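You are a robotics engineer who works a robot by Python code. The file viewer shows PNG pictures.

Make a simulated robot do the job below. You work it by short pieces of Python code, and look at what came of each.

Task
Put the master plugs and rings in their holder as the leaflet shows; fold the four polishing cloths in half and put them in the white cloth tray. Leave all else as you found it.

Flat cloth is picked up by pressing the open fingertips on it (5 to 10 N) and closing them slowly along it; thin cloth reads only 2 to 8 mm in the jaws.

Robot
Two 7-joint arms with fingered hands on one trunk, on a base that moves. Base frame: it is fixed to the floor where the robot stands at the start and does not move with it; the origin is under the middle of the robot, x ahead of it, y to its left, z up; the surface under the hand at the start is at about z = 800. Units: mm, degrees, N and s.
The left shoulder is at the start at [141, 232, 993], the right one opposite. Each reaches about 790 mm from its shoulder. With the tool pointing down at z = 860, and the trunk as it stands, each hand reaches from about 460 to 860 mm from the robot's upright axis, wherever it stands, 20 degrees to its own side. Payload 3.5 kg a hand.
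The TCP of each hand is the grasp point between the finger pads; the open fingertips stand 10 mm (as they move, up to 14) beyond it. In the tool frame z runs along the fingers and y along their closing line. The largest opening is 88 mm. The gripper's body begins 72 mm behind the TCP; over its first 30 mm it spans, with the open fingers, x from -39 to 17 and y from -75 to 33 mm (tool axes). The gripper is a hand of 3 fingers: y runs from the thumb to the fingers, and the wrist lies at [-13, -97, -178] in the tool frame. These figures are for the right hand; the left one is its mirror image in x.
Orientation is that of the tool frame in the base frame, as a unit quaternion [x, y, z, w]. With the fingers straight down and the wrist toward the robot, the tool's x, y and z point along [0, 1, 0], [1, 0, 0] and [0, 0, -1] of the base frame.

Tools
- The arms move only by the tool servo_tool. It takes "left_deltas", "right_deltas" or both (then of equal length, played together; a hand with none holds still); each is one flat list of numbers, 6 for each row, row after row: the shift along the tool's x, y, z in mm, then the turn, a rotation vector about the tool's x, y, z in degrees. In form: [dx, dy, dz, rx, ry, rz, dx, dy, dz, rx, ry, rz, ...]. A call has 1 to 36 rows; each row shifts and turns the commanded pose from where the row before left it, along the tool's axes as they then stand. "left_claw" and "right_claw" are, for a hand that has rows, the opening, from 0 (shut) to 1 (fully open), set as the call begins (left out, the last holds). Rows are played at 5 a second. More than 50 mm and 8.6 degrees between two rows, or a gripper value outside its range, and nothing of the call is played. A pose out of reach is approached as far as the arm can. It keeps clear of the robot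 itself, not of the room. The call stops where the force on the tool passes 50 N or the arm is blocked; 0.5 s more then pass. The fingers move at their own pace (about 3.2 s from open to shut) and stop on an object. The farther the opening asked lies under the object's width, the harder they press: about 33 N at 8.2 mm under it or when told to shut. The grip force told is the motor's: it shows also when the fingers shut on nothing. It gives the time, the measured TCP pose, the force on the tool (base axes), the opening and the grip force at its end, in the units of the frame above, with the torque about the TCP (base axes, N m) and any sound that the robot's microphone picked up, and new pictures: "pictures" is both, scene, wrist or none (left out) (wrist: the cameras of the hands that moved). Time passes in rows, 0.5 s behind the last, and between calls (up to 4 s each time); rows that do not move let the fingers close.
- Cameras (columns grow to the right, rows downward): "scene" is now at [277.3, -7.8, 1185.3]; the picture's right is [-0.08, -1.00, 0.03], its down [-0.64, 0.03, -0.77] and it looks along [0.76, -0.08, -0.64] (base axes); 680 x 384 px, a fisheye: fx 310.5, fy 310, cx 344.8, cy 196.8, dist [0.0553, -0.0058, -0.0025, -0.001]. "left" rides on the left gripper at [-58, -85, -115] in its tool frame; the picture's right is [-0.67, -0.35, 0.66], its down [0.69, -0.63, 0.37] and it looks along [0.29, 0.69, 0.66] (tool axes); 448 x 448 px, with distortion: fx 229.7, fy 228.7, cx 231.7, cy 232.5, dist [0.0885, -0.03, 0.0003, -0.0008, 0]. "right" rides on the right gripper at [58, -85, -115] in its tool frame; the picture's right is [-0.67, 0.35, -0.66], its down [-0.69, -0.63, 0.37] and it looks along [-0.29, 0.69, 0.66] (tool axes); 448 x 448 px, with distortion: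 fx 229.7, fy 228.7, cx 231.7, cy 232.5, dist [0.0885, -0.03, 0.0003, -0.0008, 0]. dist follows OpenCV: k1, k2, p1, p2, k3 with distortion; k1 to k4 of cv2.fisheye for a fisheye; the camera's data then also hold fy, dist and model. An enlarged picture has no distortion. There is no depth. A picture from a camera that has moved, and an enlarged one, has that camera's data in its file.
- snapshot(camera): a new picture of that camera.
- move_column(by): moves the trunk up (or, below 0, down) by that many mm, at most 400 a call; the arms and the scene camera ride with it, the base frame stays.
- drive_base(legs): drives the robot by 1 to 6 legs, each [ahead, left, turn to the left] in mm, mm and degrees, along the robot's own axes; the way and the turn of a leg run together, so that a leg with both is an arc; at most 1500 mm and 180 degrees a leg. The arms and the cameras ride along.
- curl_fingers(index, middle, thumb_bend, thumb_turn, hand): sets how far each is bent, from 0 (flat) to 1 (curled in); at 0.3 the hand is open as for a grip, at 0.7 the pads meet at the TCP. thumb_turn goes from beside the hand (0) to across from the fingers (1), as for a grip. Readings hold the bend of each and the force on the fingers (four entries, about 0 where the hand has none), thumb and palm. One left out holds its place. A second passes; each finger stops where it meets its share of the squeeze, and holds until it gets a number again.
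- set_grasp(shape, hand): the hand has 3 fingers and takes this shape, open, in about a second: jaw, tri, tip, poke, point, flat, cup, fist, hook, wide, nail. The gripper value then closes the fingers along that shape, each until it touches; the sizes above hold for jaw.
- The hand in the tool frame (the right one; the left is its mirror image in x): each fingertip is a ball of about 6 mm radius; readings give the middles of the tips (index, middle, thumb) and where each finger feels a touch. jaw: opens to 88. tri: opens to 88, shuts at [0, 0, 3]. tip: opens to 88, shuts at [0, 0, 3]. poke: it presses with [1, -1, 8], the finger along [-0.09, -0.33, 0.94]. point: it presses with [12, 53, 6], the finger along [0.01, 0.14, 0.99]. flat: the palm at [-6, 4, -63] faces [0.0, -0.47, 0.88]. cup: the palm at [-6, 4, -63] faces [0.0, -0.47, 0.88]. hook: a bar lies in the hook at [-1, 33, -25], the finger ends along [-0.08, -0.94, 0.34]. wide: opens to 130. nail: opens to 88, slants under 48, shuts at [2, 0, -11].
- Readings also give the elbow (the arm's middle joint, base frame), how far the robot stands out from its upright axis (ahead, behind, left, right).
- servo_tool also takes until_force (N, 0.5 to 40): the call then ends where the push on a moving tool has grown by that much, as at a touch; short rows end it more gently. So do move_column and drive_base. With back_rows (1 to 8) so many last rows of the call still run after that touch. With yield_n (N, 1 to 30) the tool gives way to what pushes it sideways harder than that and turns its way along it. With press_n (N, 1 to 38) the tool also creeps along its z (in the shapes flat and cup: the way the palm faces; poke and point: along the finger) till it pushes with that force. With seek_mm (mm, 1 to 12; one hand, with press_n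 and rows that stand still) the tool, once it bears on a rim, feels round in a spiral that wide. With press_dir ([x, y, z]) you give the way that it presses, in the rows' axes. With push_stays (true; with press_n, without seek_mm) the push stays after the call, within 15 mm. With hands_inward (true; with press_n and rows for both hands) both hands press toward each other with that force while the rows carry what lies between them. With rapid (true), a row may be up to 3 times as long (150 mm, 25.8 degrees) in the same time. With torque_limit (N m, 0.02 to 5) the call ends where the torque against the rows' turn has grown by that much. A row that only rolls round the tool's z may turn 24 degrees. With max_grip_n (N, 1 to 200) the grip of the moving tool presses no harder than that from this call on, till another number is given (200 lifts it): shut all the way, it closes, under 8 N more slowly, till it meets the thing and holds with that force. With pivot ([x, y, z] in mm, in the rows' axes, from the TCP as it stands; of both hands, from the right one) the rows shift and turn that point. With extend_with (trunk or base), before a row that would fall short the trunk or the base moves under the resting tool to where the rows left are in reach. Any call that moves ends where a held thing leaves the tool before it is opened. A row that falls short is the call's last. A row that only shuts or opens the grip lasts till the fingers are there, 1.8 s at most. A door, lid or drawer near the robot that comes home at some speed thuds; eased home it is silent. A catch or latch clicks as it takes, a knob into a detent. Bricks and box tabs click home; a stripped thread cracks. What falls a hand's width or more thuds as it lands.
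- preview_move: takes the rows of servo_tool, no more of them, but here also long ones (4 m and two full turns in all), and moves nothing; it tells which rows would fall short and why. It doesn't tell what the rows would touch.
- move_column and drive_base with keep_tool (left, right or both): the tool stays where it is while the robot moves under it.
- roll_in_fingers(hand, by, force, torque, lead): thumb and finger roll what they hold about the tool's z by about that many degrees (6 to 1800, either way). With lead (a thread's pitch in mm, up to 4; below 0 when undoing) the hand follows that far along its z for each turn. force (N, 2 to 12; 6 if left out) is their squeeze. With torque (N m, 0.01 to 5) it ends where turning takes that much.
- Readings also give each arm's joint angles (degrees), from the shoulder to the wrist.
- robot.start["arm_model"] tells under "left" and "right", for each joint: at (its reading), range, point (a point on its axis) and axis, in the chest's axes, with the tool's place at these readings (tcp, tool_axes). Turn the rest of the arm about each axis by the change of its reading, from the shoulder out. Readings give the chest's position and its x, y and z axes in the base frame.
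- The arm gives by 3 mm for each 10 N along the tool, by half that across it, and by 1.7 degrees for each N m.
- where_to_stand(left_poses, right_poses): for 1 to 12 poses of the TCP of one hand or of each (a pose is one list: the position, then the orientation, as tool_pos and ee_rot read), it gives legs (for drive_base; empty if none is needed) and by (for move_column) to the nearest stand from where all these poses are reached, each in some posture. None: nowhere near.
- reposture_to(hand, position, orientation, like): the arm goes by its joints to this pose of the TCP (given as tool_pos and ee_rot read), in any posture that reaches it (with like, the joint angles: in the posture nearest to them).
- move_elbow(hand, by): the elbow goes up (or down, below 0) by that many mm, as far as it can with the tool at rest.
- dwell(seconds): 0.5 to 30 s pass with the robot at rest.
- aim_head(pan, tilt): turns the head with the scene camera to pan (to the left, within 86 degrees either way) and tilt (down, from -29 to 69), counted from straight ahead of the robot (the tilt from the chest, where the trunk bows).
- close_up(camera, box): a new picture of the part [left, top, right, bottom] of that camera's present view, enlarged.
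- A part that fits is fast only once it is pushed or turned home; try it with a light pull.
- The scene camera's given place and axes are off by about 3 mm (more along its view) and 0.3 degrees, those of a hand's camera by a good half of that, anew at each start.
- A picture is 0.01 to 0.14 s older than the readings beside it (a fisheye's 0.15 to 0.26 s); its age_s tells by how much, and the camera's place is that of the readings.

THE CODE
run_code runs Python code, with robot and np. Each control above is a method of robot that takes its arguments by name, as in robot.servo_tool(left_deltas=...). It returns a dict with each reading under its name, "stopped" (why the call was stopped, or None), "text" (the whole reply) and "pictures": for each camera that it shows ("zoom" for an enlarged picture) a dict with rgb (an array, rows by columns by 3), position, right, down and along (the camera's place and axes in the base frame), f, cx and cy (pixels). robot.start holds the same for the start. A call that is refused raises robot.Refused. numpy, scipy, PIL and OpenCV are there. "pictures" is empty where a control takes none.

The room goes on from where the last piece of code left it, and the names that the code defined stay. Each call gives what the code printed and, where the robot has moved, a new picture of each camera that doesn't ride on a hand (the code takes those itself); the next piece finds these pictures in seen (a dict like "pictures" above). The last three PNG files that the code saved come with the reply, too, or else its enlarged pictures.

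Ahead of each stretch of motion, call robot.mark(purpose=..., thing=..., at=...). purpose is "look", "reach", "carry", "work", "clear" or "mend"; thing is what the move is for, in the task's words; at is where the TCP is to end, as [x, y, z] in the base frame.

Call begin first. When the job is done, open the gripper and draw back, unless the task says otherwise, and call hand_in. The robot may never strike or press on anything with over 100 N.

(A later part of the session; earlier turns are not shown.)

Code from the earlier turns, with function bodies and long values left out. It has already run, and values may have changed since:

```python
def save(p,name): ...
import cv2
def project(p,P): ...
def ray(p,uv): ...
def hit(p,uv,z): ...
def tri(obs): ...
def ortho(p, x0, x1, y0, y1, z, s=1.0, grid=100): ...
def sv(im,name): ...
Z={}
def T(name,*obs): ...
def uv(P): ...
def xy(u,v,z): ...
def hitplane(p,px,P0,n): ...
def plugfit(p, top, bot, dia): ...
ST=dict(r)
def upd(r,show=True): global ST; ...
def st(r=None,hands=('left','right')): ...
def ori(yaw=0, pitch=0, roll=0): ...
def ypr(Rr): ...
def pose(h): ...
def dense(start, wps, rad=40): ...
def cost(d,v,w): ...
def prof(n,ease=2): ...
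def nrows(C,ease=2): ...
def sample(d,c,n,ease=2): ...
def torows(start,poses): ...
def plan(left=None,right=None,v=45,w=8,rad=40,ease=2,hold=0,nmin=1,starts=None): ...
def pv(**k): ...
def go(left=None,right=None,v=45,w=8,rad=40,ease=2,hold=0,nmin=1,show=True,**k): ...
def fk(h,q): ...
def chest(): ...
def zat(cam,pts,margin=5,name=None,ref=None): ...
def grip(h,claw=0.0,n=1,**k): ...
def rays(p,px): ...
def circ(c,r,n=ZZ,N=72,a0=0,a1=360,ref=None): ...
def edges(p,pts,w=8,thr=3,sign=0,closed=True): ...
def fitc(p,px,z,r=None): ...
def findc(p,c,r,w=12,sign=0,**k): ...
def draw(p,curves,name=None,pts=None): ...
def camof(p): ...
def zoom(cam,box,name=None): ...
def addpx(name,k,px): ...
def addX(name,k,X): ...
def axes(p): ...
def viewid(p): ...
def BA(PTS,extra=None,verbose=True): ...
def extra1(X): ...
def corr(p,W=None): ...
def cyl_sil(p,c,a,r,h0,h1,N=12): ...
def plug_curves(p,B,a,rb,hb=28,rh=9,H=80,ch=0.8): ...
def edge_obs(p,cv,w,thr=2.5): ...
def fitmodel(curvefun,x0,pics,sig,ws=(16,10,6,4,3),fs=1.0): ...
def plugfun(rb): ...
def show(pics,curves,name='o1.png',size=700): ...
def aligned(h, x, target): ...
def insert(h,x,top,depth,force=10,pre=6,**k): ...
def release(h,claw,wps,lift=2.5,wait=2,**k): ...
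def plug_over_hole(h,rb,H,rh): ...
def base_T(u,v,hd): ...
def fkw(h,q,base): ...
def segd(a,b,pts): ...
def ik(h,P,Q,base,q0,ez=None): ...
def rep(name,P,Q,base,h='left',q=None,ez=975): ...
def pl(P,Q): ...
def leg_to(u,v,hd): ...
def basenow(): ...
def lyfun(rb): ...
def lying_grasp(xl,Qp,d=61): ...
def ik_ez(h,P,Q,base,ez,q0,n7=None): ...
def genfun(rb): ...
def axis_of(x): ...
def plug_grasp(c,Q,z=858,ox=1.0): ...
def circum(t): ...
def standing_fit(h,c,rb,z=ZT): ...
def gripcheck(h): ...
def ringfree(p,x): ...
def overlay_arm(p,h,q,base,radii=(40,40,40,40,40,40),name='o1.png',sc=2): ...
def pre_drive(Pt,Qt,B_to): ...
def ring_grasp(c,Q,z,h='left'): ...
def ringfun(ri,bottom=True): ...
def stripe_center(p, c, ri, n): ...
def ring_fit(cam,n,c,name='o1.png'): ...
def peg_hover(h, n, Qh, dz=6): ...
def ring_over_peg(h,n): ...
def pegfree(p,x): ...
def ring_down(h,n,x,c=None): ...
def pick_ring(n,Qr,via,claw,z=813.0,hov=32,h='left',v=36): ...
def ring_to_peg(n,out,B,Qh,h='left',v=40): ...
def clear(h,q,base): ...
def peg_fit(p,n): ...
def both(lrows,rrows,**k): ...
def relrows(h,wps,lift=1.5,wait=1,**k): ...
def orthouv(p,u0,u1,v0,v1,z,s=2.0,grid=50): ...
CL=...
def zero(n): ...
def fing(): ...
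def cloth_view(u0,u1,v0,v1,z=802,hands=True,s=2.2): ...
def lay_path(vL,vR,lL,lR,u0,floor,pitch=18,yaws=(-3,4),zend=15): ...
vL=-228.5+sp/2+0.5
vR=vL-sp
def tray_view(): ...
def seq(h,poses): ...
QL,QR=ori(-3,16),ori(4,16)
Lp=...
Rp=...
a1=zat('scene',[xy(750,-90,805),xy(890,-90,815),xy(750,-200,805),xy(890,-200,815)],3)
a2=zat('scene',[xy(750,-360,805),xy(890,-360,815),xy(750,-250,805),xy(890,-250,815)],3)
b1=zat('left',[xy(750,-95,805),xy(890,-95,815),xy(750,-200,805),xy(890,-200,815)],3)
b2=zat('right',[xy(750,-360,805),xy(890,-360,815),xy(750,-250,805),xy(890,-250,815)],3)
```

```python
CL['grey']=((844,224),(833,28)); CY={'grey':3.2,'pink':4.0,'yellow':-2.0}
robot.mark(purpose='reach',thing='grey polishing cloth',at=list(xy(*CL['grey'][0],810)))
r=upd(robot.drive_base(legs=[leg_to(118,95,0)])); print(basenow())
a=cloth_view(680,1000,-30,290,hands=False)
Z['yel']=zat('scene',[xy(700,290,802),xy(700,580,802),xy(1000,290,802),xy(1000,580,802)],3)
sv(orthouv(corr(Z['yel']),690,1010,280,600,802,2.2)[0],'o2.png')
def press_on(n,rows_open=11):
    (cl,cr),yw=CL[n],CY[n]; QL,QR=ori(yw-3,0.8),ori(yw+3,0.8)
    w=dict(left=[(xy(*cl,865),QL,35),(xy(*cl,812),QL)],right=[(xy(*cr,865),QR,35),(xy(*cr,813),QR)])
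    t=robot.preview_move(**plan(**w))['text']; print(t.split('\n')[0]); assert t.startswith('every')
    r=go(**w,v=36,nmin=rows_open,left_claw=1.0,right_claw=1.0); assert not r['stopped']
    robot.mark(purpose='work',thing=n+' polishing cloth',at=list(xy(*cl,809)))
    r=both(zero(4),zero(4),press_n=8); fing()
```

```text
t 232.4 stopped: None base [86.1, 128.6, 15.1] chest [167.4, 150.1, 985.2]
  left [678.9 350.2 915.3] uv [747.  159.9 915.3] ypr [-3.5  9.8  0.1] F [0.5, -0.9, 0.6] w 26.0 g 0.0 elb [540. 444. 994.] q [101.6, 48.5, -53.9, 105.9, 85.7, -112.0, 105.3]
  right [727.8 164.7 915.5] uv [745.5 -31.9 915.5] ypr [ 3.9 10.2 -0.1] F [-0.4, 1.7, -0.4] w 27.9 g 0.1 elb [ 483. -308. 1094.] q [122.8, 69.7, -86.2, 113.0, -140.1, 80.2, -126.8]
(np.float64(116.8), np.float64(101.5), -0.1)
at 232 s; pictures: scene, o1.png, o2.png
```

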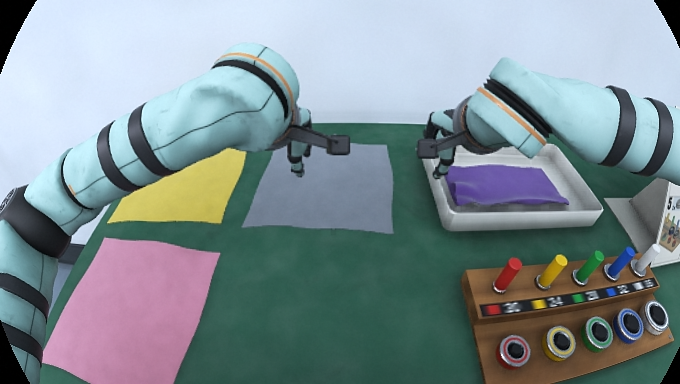

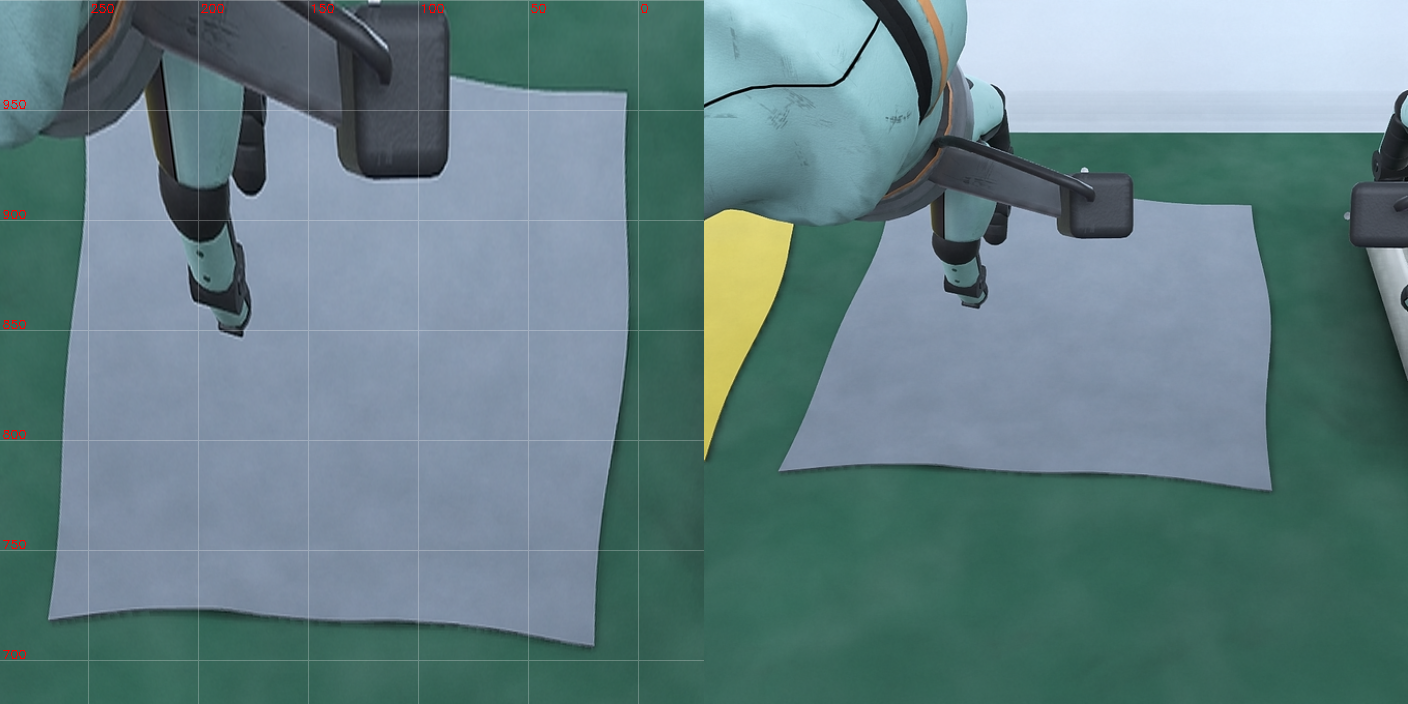

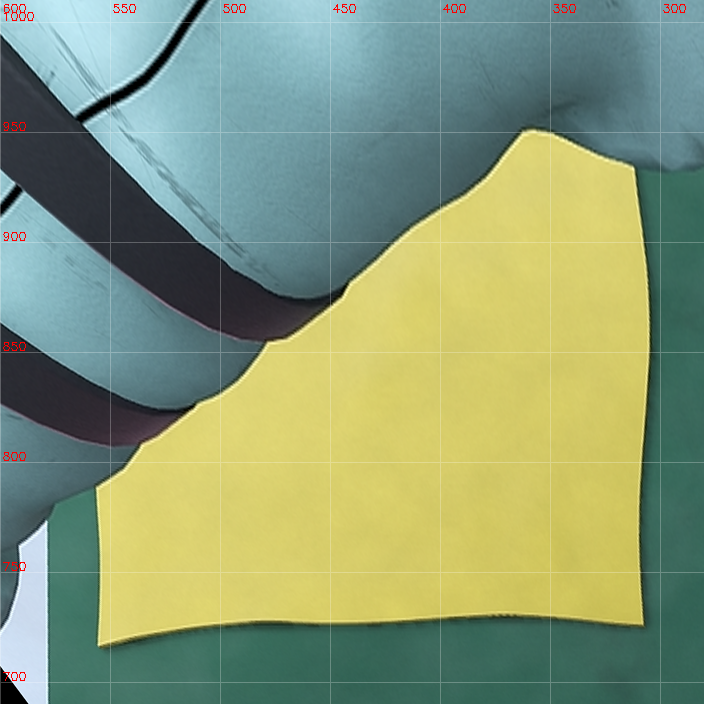

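```python
CL['grey']=((845,229),(833.5,34))
press_on('grey')
r=both(zero(10),zero(10),press_n=7.5,left_claw=0.0,right_claw=0.0,max_grip_n=14); fing()
a=cloth_view(680,1000,-30,290)
```

```text
every row is in reach
t 234.9 stopped: None base [86.2, 128.4, 15.1] chest [168.1, 149.9, 985.2]
  left [755.7 441.8 812.4] uv [845.1 228.2 812.4] ypr [-0.1  0.8 -0.1] F [0.0, -0.7, -0.1] w 82.5 g 0.0 elb [539. 439. 941.] q [91.9, 44.4, -52.1, 78.7, 75.8, -91.9, 78.0]
  right [795.4 250.9 813. ] uv [833.4  33.6 813. ] ypr [5.9 0.8 0.1] F [0.7, 2.3, -0.5] w 85.8 g 0.0 elb [ 549. -209. 1033.] q [113.7, 45.4, -87.6, 78.5, -131.5, 69.7, -137.0]
  TEXT: ["left joints allow a turn about the tool's z of: [80.0, -80.0]", "right joints allow a turn about the tool's z of: [80.0, -20.0]"]
t 235.9 stopped: None base [86.2, 128.4, 15.1] chest [165.3, 149.1, 985.8]
  left [755.1 441.6 809. ] uv [844.5 228.2 809. ] ypr [-0.1  1.3 -0.2] F [0.1, -0.5, 8.8] w 82.4 g 0.0 elb [538. 439. 938.] q [91.3, 44.1, -52.2, 78.4, 74.7, -90.8, 77.6]
  right [795.2 250.9 809.9] uv [833.2  33.6 809.9] ypr [5.8 0.8 0.1] F [1.6, 2.6, 9.3] w 85.5 g 0.1 elb [ 550. -207. 1030.] q [113.1, 44.9, -87.7, 77.6, -131.6, 69.2, -137.0]
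  TEXT: ["left joints allow a turn about the tool's z of: [80.0, -80.0]", "right joints allow a turn about the tool's z of: [80.0, -20.0]"]
  left [[-5.4, 49.3, 3.5], [9.5, 51.1, 2.9], [-0.4, -49.6, 0.6]] [0.0, 0.0, 0.1, 0.1, 0.0, 0.0]
  right [[5.4, 49.3, 1.6], [-9.0, 50.8, 1.1], [0.5, -49.6, 0.7]] [0.0, 0.0, 0.0, 0.0, 0.0, 0.0]
t 240.1 stopped: stopped in row 6 (left hand): the held thing left the tool; the commanded pose is now the measured one base [86.3, 128.4, 15.1] chest [167.6, 149.5, 985.1]
  left [757.2 442.1 810.4] uv [846.6 228.1 810.4] ypr [ 0.   1.3 -0.3] F [1.7, 0.3, 6.9] w 8.5 g 0.1 elb [538. 439. 939.] q [91.5, 44.3, -52.0, 78.6, 74.8, -91.0, 77.7]
  right [794.4 250.3 811.3] uv [832.2  33.3 811.3] ypr [5.9 0.1 0.1] F [0.4, 2.3, 1.0] w 15.9 g 14.0 elb [ 550. -208. 1032.] q [113.6, 45.2, -87.6, 78.0, -130.8, 69.8, -137.7]
  TEXT: ["left joints allow a turn about the tool's z of: [80.0, -80.0]", "right joints allow a turn about the tool's z of: [70.0, -20.0]", 'stopped in row 6 (left hand): the held thing left the tool; the commanded pose is now the measured one']
  left [[-5.3, 20.0, 2.4], [9.0, 5.9, 2.6], [0.3, -5.8, 2.3]] [0.0, 0.0, 0.0, 0.0, 0.1, 0.0]
  right [[4.5, 3.4, 1.2], [-9.5, 8.4, 1.5], [1.1, -11.8, 0.4]] [0.1, 0.0, 0.1, 0.0, 0.0, 0.0]
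at 240 s; pictures: scene, o1.png, z1.png
```

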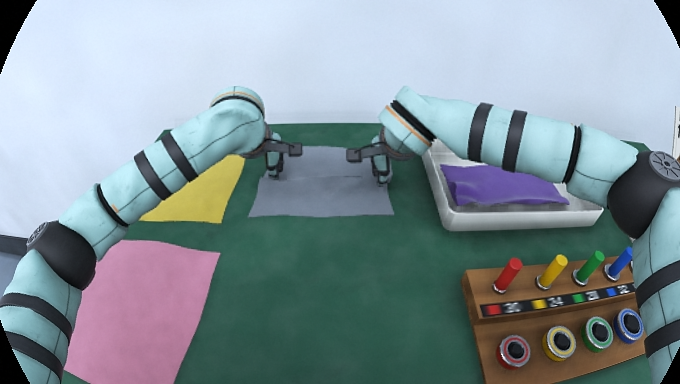

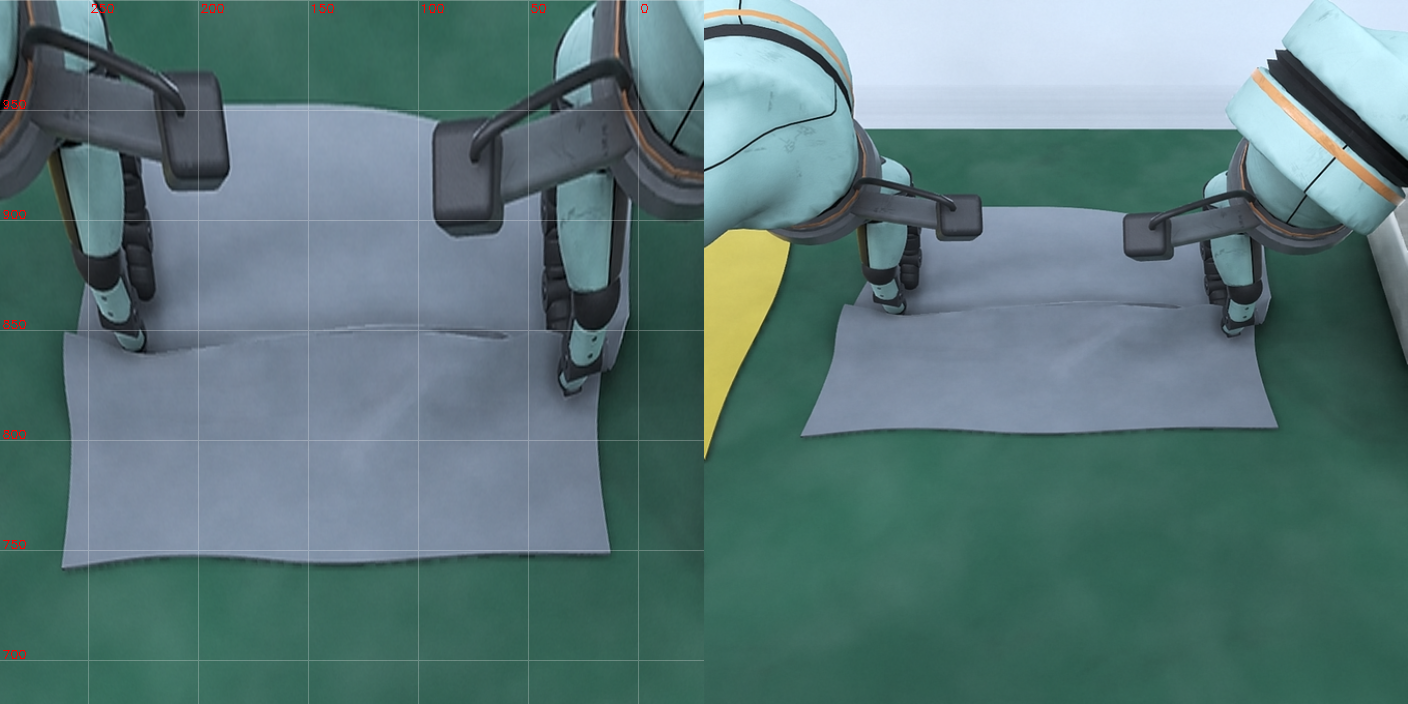

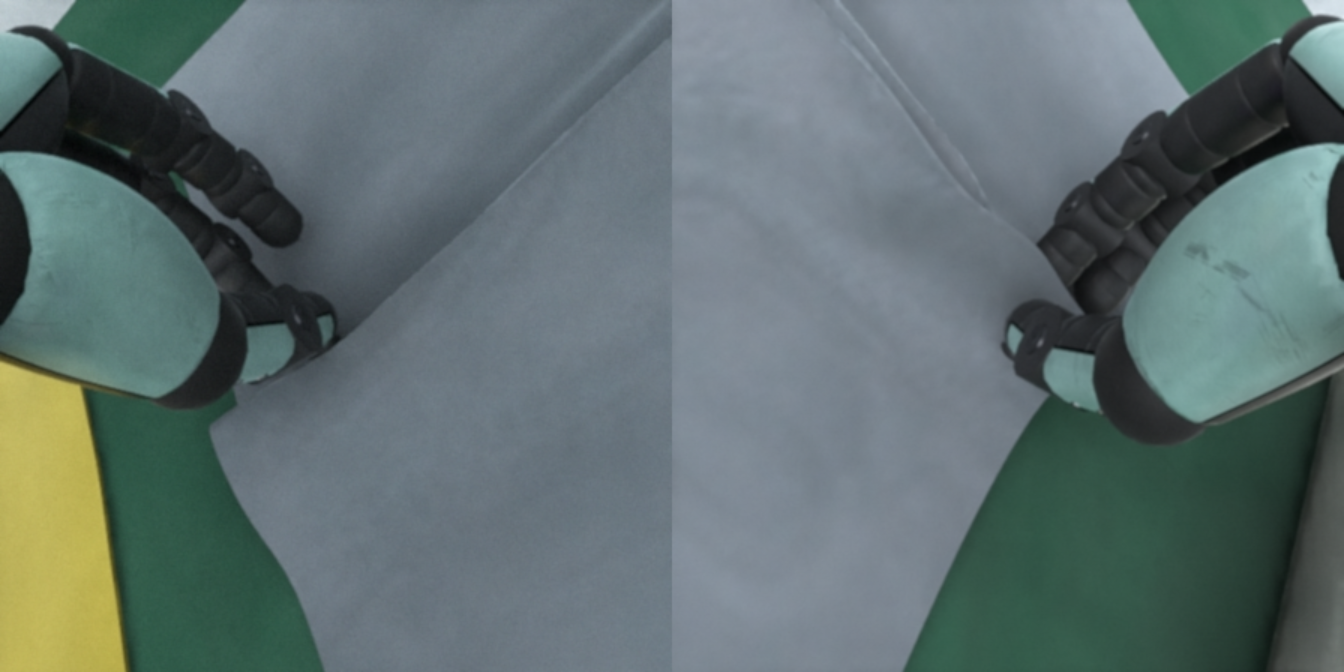

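```python
a_=robot.snapshot(camera='left')['pictures']['left']; b_=robot.snapshot(camera='right')['pictures']['right']; a_['cam']='left'; b_['cam']='right'
sv(np.hstack([orthouv(corr(a_),720,1000,100,290,802,2.8)[0],orthouv(corr(b_),720,1000,-20,170,802,2.8)[0]]),'o1.png')
print(r['left_moment'],r['right_moment'])
```

```text
[0.13, -0.11, -0.09] [-0.33, -0.03, -0.11]
at 240 s; pictures: o1.png
```

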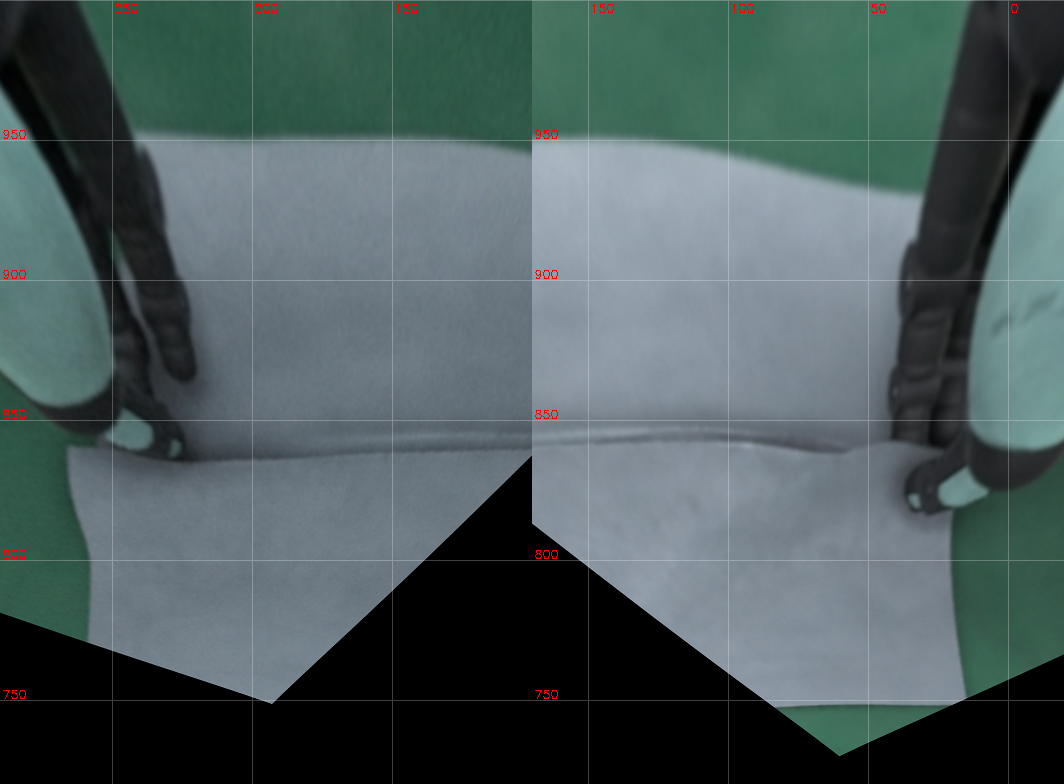

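```python
robot.mark(purpose='mend',thing='grey polishing cloth',at=list(xy(833,229,810)))
PL,QL=pose('left'); QL=ori(0,2.2)
Lp=[(PL+xy(2,0,10),QL),(PL+xy(2,0,22),QL),(xy(840,229,834),QL),(xy(833,229,831),QL),(xy(832,229,822),QL),(xy(832,229,813),QL)]
r=robot.servo_tool(left_deltas=seq('left',Lp),left_claw=0.36); upd(r,False); st(r,['left'])
r=both(zero(3),zero(3),press_n=7); fing()
r=both(zero(4),zero(4),press_n=7,left_claw=1.0,right_claw=1.0,max_grip_n=30); fing()
a=cloth_view(680,1000,-30,290)
```

```text
t 242.0 stopped: None base [86.2, 128.4, 15.1] chest [167.1, 149.6, 985.3]
  left [741.9 439.5 811.5] uv [831.2 229.6 811.5] ypr [-0.1  2.2  0.2] F [-0.3, -0.8, 2.5] w 31.5 g 0.1 elb [534. 451. 937.] q [90.2, 46.3, -51.9, 84.2, 74.7, -93.3, 81.4]
  TEXT: ["left joints allow a turn about the tool's z of: [90.0, -90.0]"]
t 243.1 stopped: None base [86.2, 128.4, 15.1] chest [165.7, 149.0, 985.6]
  left [741.7 438.9 811.1] uv [830.8 229.1 811.1] ypr [-0.1  2.   0.2] F [-0.6, -1.9, 8.0] w 31.5 g 0.1 elb [534. 450. 936.] q [90.1, 46.1, -51.9, 83.7, 74.6, -93.1, 81.1]
  right [793.5 250.4 811.6] uv [831.4  33.6 811.6] ypr [5.9 0.2 0.1] F [0.6, 1.2, 7.1] w 0.0 g 13.5 elb [ 550. -208. 1031.] q [113.4, 45.0, -87.7, 77.7, -130.8, 69.6, -137.7]
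  TEXT: ["left joints allow a turn about the tool's z of: [90.0, -90.0]", "right joints allow a turn about the tool's z of: [70.0, -20.0]"]
  left [[-4.8, 20.6, 2.7], [9.1, 21.8, 3.2], [-0.2, -22.1, 2.1]] [0.0, 0.0, 0.0, 0.1, 0.1, 0.0]
  right [[5.9, -1.7, 1.9], [-9.2, -2.7, 2.0], [0.1, -12.6, 1.7]] [0.0, 0.0, 0.1, 0.0, 0.0, 0.0]
t 245.2 stopped: None base [86.2, 128.4, 15.1] chest [165.5, 149.1, 985.6]
  left [741.  438.2 808. ] uv [830.  228.6 808. ] ypr [0.  2.  0.2] F [-3.7, -1.4, 7.9] w 87.9 g 0.0 elb [534. 450. 934.] q [89.8, 45.9, -52.0, 83.9, 74.3, -92.9, 81.3]
  right [794.5 250.9 809.2] uv [832.5  33.8 809.2] ypr [6.  0.6 0.1] F [1.3, 2.2, 6.9] w 80.1 g 0.1 elb [ 550. -208. 1029.] q [113.1, 44.9, -87.7, 77.7, -131.3, 69.1, -137.2]
  TEXT: ["left joints allow a turn about the tool's z of: [90.0, -90.0]", "right joints allow a turn about the tool's z of: [70.0, -20.0]"]
  left [[-4.8, 49.3, 2.3], [9.4, 51.5, 2.8], [0.2, -53.3, -0.2]] [0.0, 0.0, 0.1, 0.0, 0.4, 0.1]
  right [[5.1, 49.9, 2.2], [-8.7, 53.5, 3.7], [-0.3, -50.2, 0.4]] [0.1, 0.0, 0.0, 0.1, 0.0, 0.0]
at 247 s; pictures: scene, o1.png, z1.png
```

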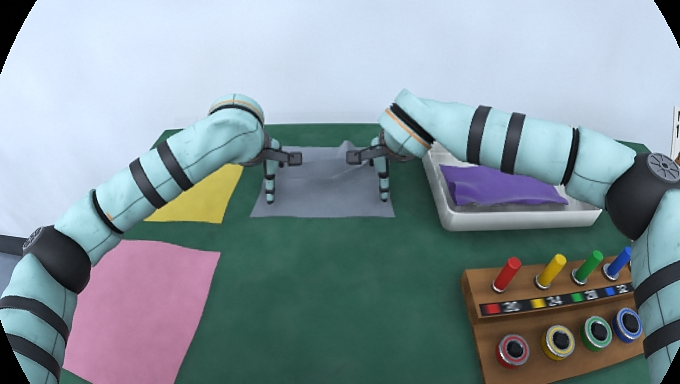

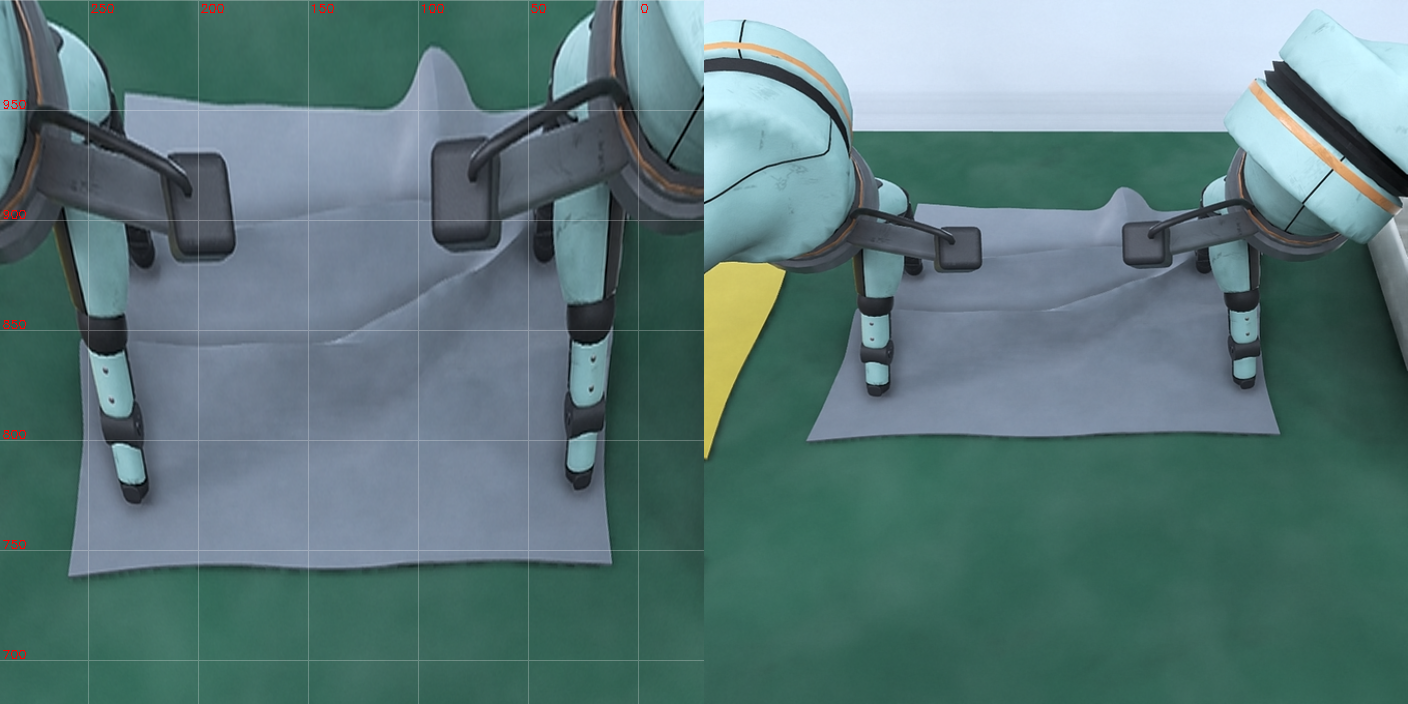

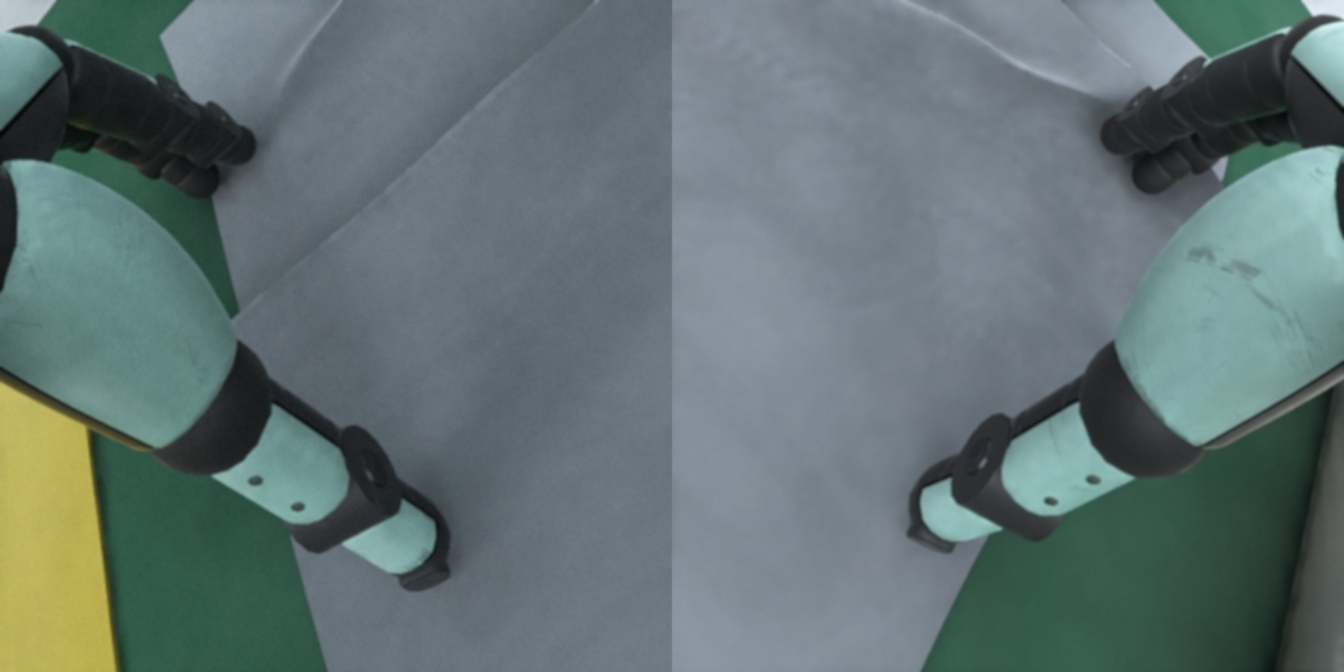

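```python
PL,QL0=pose('left'); PR,QR0=pose('right'); QL,QR=ori(-2,-6),ori(2,-6)
w=dict(left=[(PL+[0,0,28],QL0,12),(xy(748,226,836),QL,12),(xy(748,226,814),QL)],right=[(PR+[0,0,28],QR0,12),(xy(750,42,836),QR,12),(xy(750,42,814),QR)])
r=go(**w,v=20,left_claw=0.45,right_claw=0.45,nmin=9)
r=both(zero(3),zero(3),press_n=6); fing()
def dragrows(h,d,n):
    P,Q=pose(h); return torows((P,Q),[(P+d*s,Q) for s in prof(n,1)[0]])
r=both(dragrows('left',xy(-55,0,0),10),dragrows('right',xy(-62,-2,0),10),press_n=6); fing()
a=cloth_view(660,980,-30,290,hands=False)
a_=robot.snapshot(camera='left')['pictures']['left']; b_=robot.snapshot(camera='right')['pictures']['right']
sv(cv2.resize(np.hstack([a_['rgb'],b_['rgb']]),None,fx=1.5,fy=1.5),'z1.png')
```

```text
t 250.9 stopped: None base [86.2, 128.4, 15.1] chest [166.7, 149.5, 985.5]
  left [663.5 414.9 812.9] uv [749.1 226.4 812.9] ypr [-2.2 -5.6  0.1] F [-0.9, 0.5, 2.8] w 39.6 g 0.0 elb [519. 482. 946.] q [88.9, 53.0, -52.4, 100.7, 89.1, -104.9, 93.1]
  right [713.1 237.1 813.6] uv [750.3  41.8 813.6] ypr [ 2.  -5.9  0.2] F [1.1, 0.3, 5.8] w 39.9 g 0.1 elb [ 540. -226. 1055.] q [117.3, 49.8, -89.8, 95.4, -131.6, 80.5, -127.0]
  TEXT: ["left joints allow a turn about the tool's z of: [130.0, -90.0]", "right joints allow a turn about the tool's z of: [100.0, -30.0]"]
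t 252.0 stopped: None base [86.2, 128.4, 15.1] chest [166.2, 149.2, 985.5]
  left [663.9 415.2 813.1] uv [749.5 226.6 813.1] ypr [-2.2 -5.3  0. ] F [-0.1, 0.5, 8.7] w 37.6 g 0.0 elb [520. 483. 945.] q [88.8, 53.0, -52.4, 100.7, 88.7, -104.7, 93.0]
  right [713.2 237.3 814. ] uv [750.5  42.  814. ] ypr [ 2.1 -5.8  0.1] F [1.6, 0.7, 6.7] w 39.8 g 0.0 elb [ 540. -226. 1055.] q [117.3, 49.8, -89.8, 95.3, -131.7, 80.4, -127.0]
  TEXT: ["left joints allow a turn about the tool's z of: [130.0, -90.0]", "right joints allow a turn about the tool's z of: [100.0, -30.0]"]
  left [[-4.6, 26.0, 3.5], [9.0, 26.1, 4.3], [-0.6, -26.3, 3.2]] [0.0, 0.0, 0.1, 0.0, 0.0, 0.0]
  right [[5.3, 26.5, 3.6], [-9.7, 26.1, 2.7], [0.0, -26.1, 1.8]] [0.0, 0.0, 0.0, 0.0, 0.0, 0.0]
t 254.5 stopped: None base [86.2, 128.4, 15.1] chest [166.9, 149.7, 985.3]
  left [610.3 401.3 812.6] uv [694.2 227.2 812.6] ypr [-2.1 -5.6 -0.1] F [2.7, -0.2, 3.6] w 38.7 g 0.0 elb [506. 506. 954.] q [88.1, 58.4, -53.9, 114.7, 92.7, -108.6, 104.3]
  right [653.6 219.  814. ] uv [688.2  40.  814. ] ypr [ 2.1 -5.9  0.2] F [2.7, 2.7, 5.0] w 39.6 g 0.0 elb [ 529. -246. 1068.] q [119.1, 54.5, -90.6, 111.3, -135.9, 85.1, -117.5]
  TEXT: ["left joints allow a turn about the tool's z of: [130.0, -90.0]", "right joints allow a turn about the tool's z of: [320.0, -40.0]"]
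  left [[-5.0, 22.9, 3.3], [9.7, 26.2, 2.8], [-0.6, -26.3, 3.2]] [0.0, 0.0, 0.1, 0.0, 0.0, 0.0]
  right [[5.1, 22.7, 2.7], [-9.0, 27.8, 3.7], [0.0, -26.1, 1.8]] [0.0, 0.0, 0.0, 0.0, 0.1, 0.1]
at 255 s; pictures: scene, o1.png, z1.png
```

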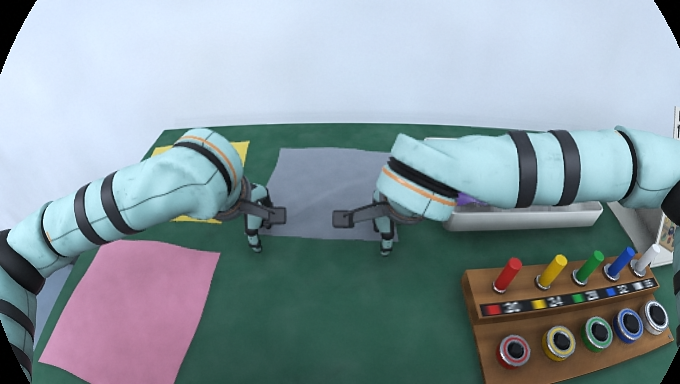

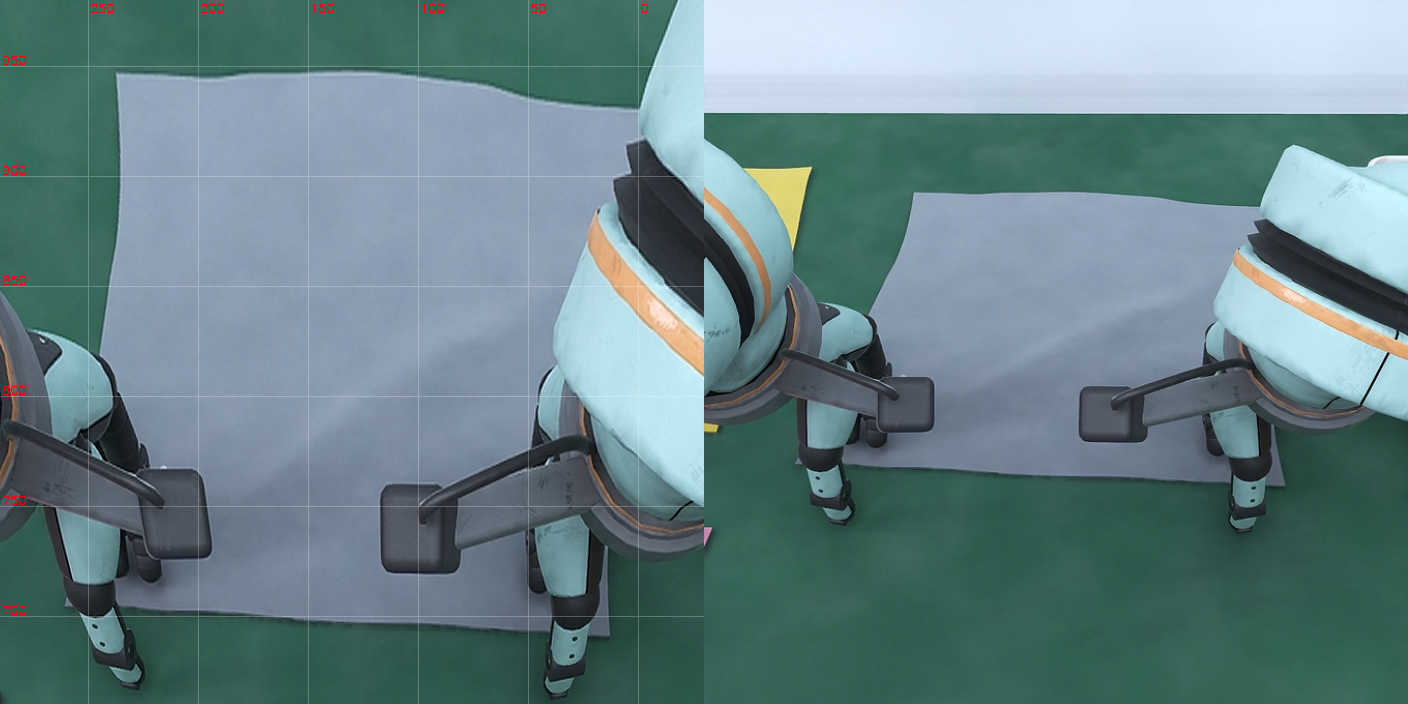

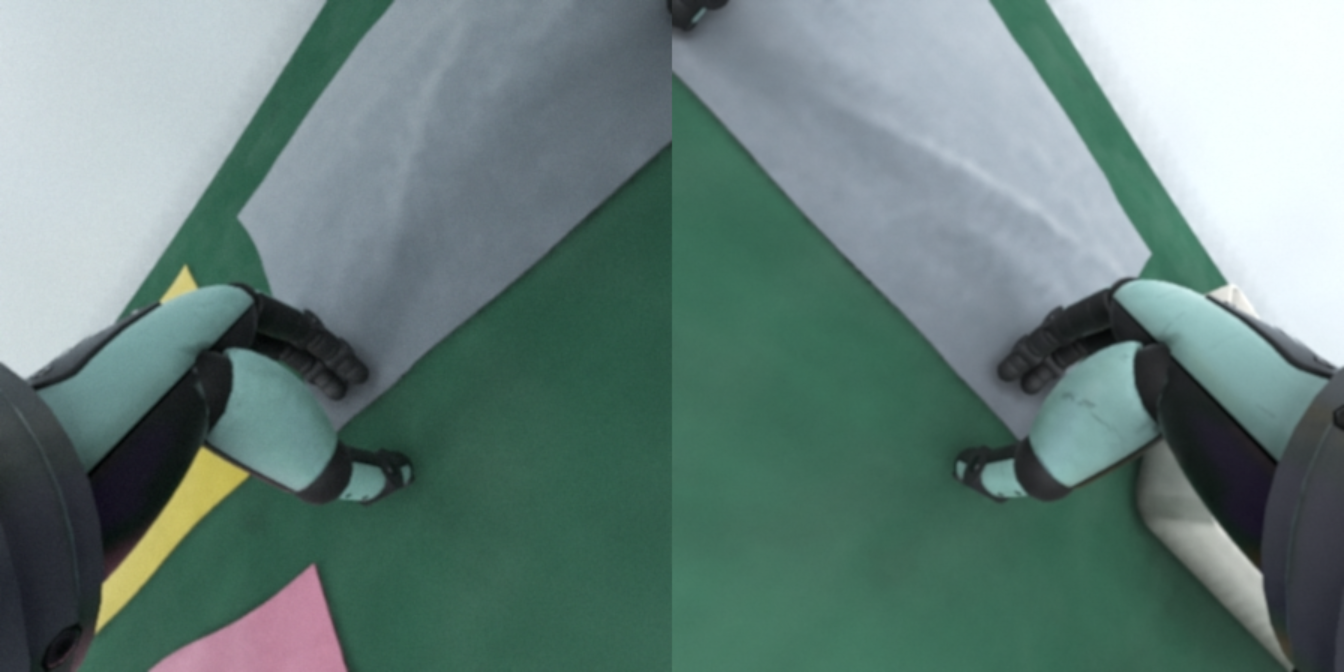

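```python
st()
print(basenow())
```

```text
t 254.5 stopped: None base [86.2, 128.4, 15.1] chest [166.9, 149.7, 985.3]
  left [610.3 401.3 812.6] uv [694.2 227.2 812.6] ypr [-2.1 -5.6 -0.1] F [2.7, -0.2, 3.6] w 38.7 g 0.0 elb [506. 506. 954.] q [88.1, 58.4, -53.9, 114.7, 92.7, -108.6, 104.3]
  right [653.6 219.  814. ] uv [688.2  40.  814. ] ypr [ 2.1 -5.9  0.2] F [2.7, 2.7, 5.0] w 39.6 g 0.0 elb [ 529. -246. 1068.] q [119.1, 54.5, -90.6, 111.3, -135.9, 85.1, -117.5]
(np.float64(116.8), np.float64(101.3), -0.1)
at 255 s; pictures: none, as the robot has not moved
```

```python
CL['grey']=((825,219),(812,30)); CY['grey']=3.5
(cl,cr),yw=CL['grey'],CY['grey']; QL,QR=ori(yw-3,1.5),ori(yw+3,0.8)
robot.mark(purpose='reach',thing='grey polishing cloth',at=list(xy(*cl,812)))
PL,Ql=pose('left'); PR,Qr=pose('right')
w=dict(left=[(PL+[0,0,45],Ql,25),(xy(*cl,862),QL)],right=[(PR+[0,0,45],Qr,25),(xy(*cr,862),QR)])
print(robot.preview_move(**plan(**w))['text'].split('\n')[0])
r=go(**w,v=25,nmin=10,left_claw=1.0,right_claw=1.0)
a=cloth_view(660,980,-40,300)
```

```text
every row is in reach
t 257.0 stopped: None base [86.2, 128.4, 15.1] chest [168.2, 149.8, 985.1]
  left [738.7 427.4 861.1] uv [824.9 218.8 861.1] ypr [0.6 0.9 0.1] F [0.2, -0.7, 0.1] w 82.5 g 0.1 elb [541. 442. 967.] q [96.4, 46.4, -51.6, 83.9, 82.7, -100.9, 84.9]
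  right [775.9 241.2 858.1] uv [812.   29.3 858.1] ypr [ 6.6 -0.1 -0.2] F [-0.6, -0.5, -0.6] w 87.4 g 0.0 elb [ 539. -222. 1065.] q [119.3, 49.6, -88.3, 84.2, -127.8, 74.1, -138.9]
  TEXT: ["left joints allow a turn about the tool's z of: [90.0, -80.0]", "right joints allow a turn about the tool's z of: [90.0, -20.0]"]
at 257 s; pictures: scene, o1.png, z1.png
```

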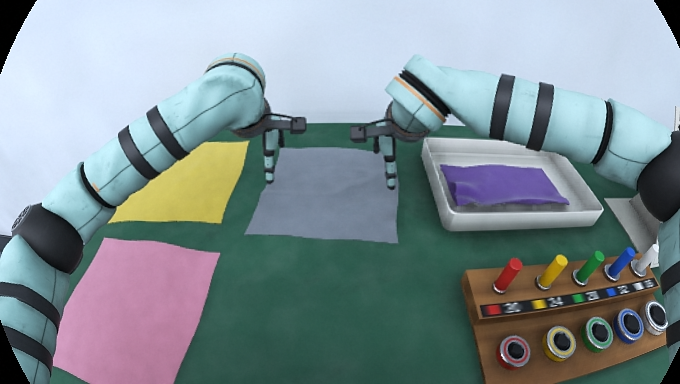

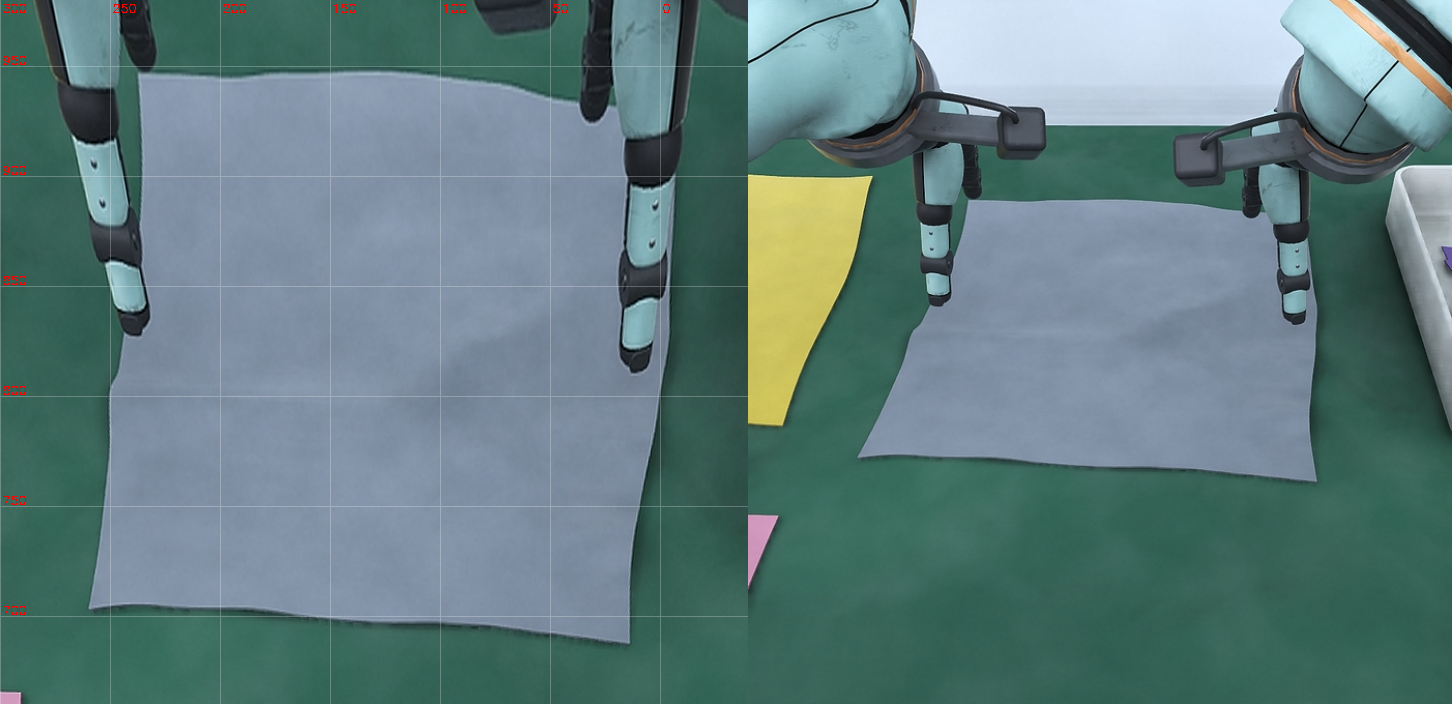

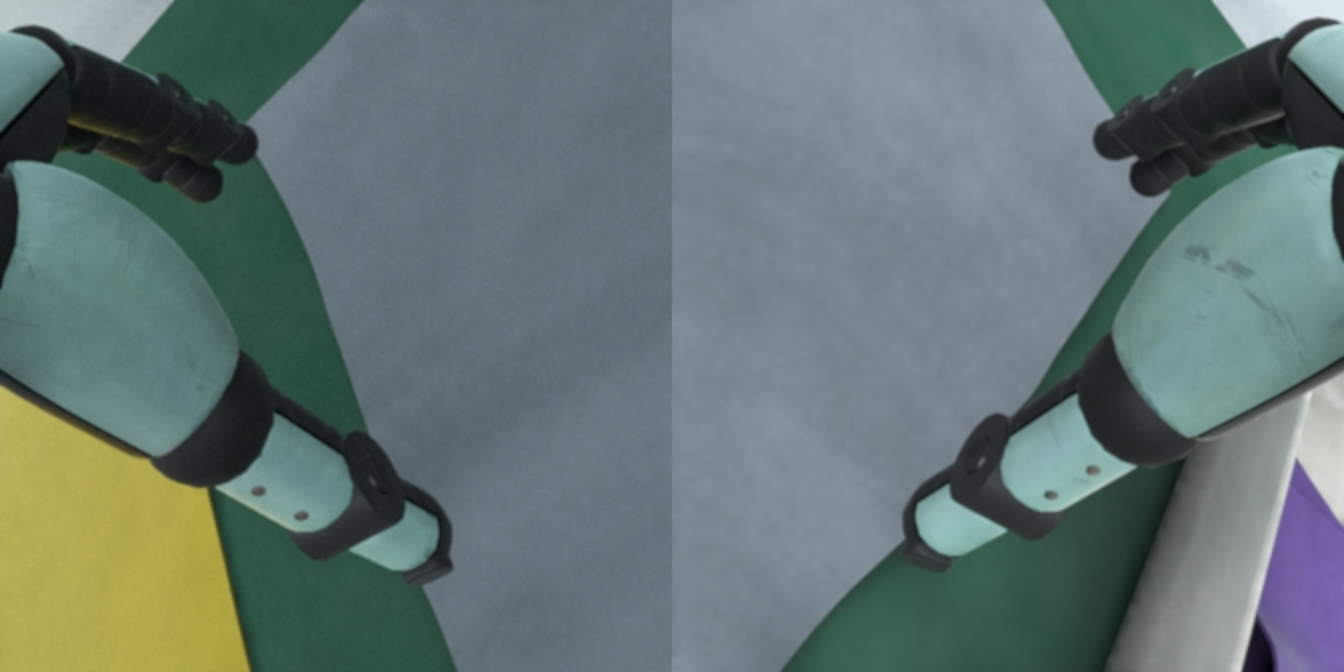

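```python
CL['grey']=((824,213),(812,31)); (cl,cr)=CL['grey']; QL,QR=ori(1.5,1.9),ori(6,1.5)
robot.mark(purpose='reach',thing='grey polishing cloth',at=list(xy(*cl,812)))
r=go(left=[(xy(*cl,812),QL)],right=[(xy(*cr,812.5),QR)],v=16,left_claw=1.0,right_claw=1.0)
robot.mark(purpose='work',thing='grey polishing cloth',at=list(xy(*cl,809)))
r=both(zero(4),zero(4),press_n=8); fing()
```

```text
t 258.6 stopped: None base [86.2, 128.4, 15.1] chest [168.0, 149.7, 985.2]
  left [740.  421.3 811.5] uv [824.6 212.5 811.5] ypr [ 1.2  2.2 -0.3] F [-0.1, -0.1, -0.4] w 82.5 g 0.0 elb [537. 444. 938.] q [91.1, 45.0, -53.2, 85.6, 74.7, -95.4, 86.3]
  right [776.1 242.7 812.4] uv [812.6  30.7 812.4] ypr [ 6.   1.8 -0.2] F [-0.2, 0.5, 0.0] w 87.4 g 0.1 elb [ 543. -224. 1041.] q [114.8, 48.6, -89.7, 86.4, -134.4, 70.0, -131.1]
  TEXT: ["left joints allow a turn about the tool's z of: [100.0, -90.0]", "right joints allow a turn about the tool's z of: [90.0, -30.0]"]
t 259.5 stopped: None base [86.3, 128.4, 15.1] chest [166.1, 149.3, 985.7]
  left [740.  421.3 808.9] uv [824.6 212.5 808.9] ypr [ 1.2  1.7 -0.4] F [1.1, 0.9, 10.1] w 82.4 g 0.1 elb [537. 442. 937.] q [90.9, 44.6, -53.3, 84.6, 74.7, -94.8, 85.6]
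  right [775.6 243.5 810.1] uv [812.3  31.6 810.1] ypr [ 6.1  1.3 -0.1] F [2.3, 1.4, 9.6] w 87.4 g 0.1 elb [ 545. -222. 1039.] q [114.4, 48.1, -89.7, 85.4, -133.7, 69.7, -131.7]
  TEXT: ["left joints allow a turn about the tool's z of: [100.0, -90.0]", "right joints allow a turn about the tool's z of: [90.0, -30.0]"]
  left [[-4.7, 49.5, 1.9], [10.0, 49.8, 2.5], [-0.1, -50.0, 0.8]] [0.0, 0.0, 0.0, 0.0, 0.0, 0.0]
  right [[6.2, 49.8, 2.1], [-9.3, 50.1, 2.5], [-0.9, -50.3, 1.0]] [0.1, 0.1, 0.0, 0.0, 0.1, 0.1]
at 260 s; pictures: scene
```

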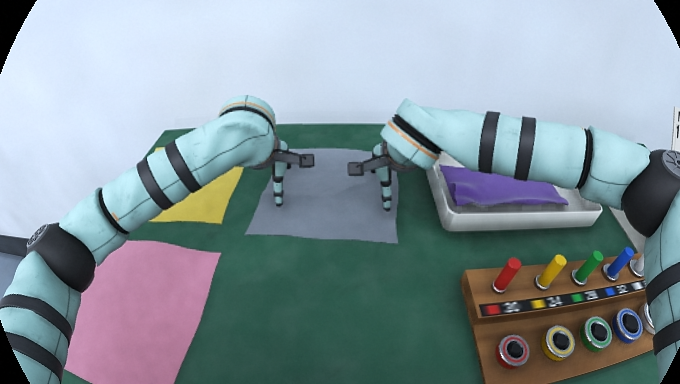

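```python
def bal():
    for h in('left','right'):
        P,Q=pose(h); M=Q.inv().apply(ST[h+'_moment']); F=Q.inv().apply(ST[h+'_ft_force']); print(' ',h,'M tool',np.round(M,2),'F tool',np.round(F,1))
bal()
r=both(zero(4),zero(4),press_n=8,max_grip_n=12,left_claw=0.66,right_claw=0.66); bal(); fing()
a=cloth_view(660,980,-40,300)
```

```text
left M tool [0.3  0.   0.03] F tool [  0.5   1.6 -10.1]
  right M tool [ 0.59 -0.14  0.21] F tool [ 0.5  2.9 -9.5]
t 261.1 stopped: stopped in row 1 (left hand): the held thing left the tool; the commanded pose is now the measured one base [86.3, 128.4, 15.1] chest [166.0, 149.2, 985.2]
  left [738.5 419.6 810.6] uv [822.7 211.3 810.6] ypr [ 1.1  1.4 -0.4] F [-2.5, -1.7, 2.4] w 39.6 g 12.2 elb [538. 442. 937.] q [91.3, 44.6, -53.2, 84.7, 75.5, -95.5, 85.8]
  right [773.2 243.5 811.6] uv [810.   32.3 811.6] ypr [ 6.1  0.7 -0.1] F [-3.1, -1.0, 5.1] w 45.4 g 11.9 elb [ 545. -222. 1040.] q [114.8, 48.1, -89.6, 85.4, -132.9, 70.3, -132.5]
  TEXT: ["left joints allow a turn about the tool's z of: [100.0, -90.0]", "right joints allow a turn about the tool's z of: [90.0, -30.0]", 'stopped in row 1 (left hand): the held thing left the tool; the commanded pose is now the measured one']
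  left M tool [-0.24  0.24  0.11] F tool [-0.9 -2.8 -2.5]
  right M tool [ 0.5  -0.13  0.04] F tool [ 0.2 -3.2 -5.1]
  left [[-5.2, 20.4, 2.3], [10.4, 26.5, 1.7], [0.1, -25.1, 1.8]] [0.0, 0.0, 0.0, 0.1, 0.0, 0.0]
  right [[5.2, 17.4, 2.4], [-8.7, 25.6, 3.3], [-0.7, -30.7, 2.6]] [0.0, 0.1, 0.1, 0.0, 0.1, 0.1]
at 262 s; pictures: scene, o1.png, z1.png
```

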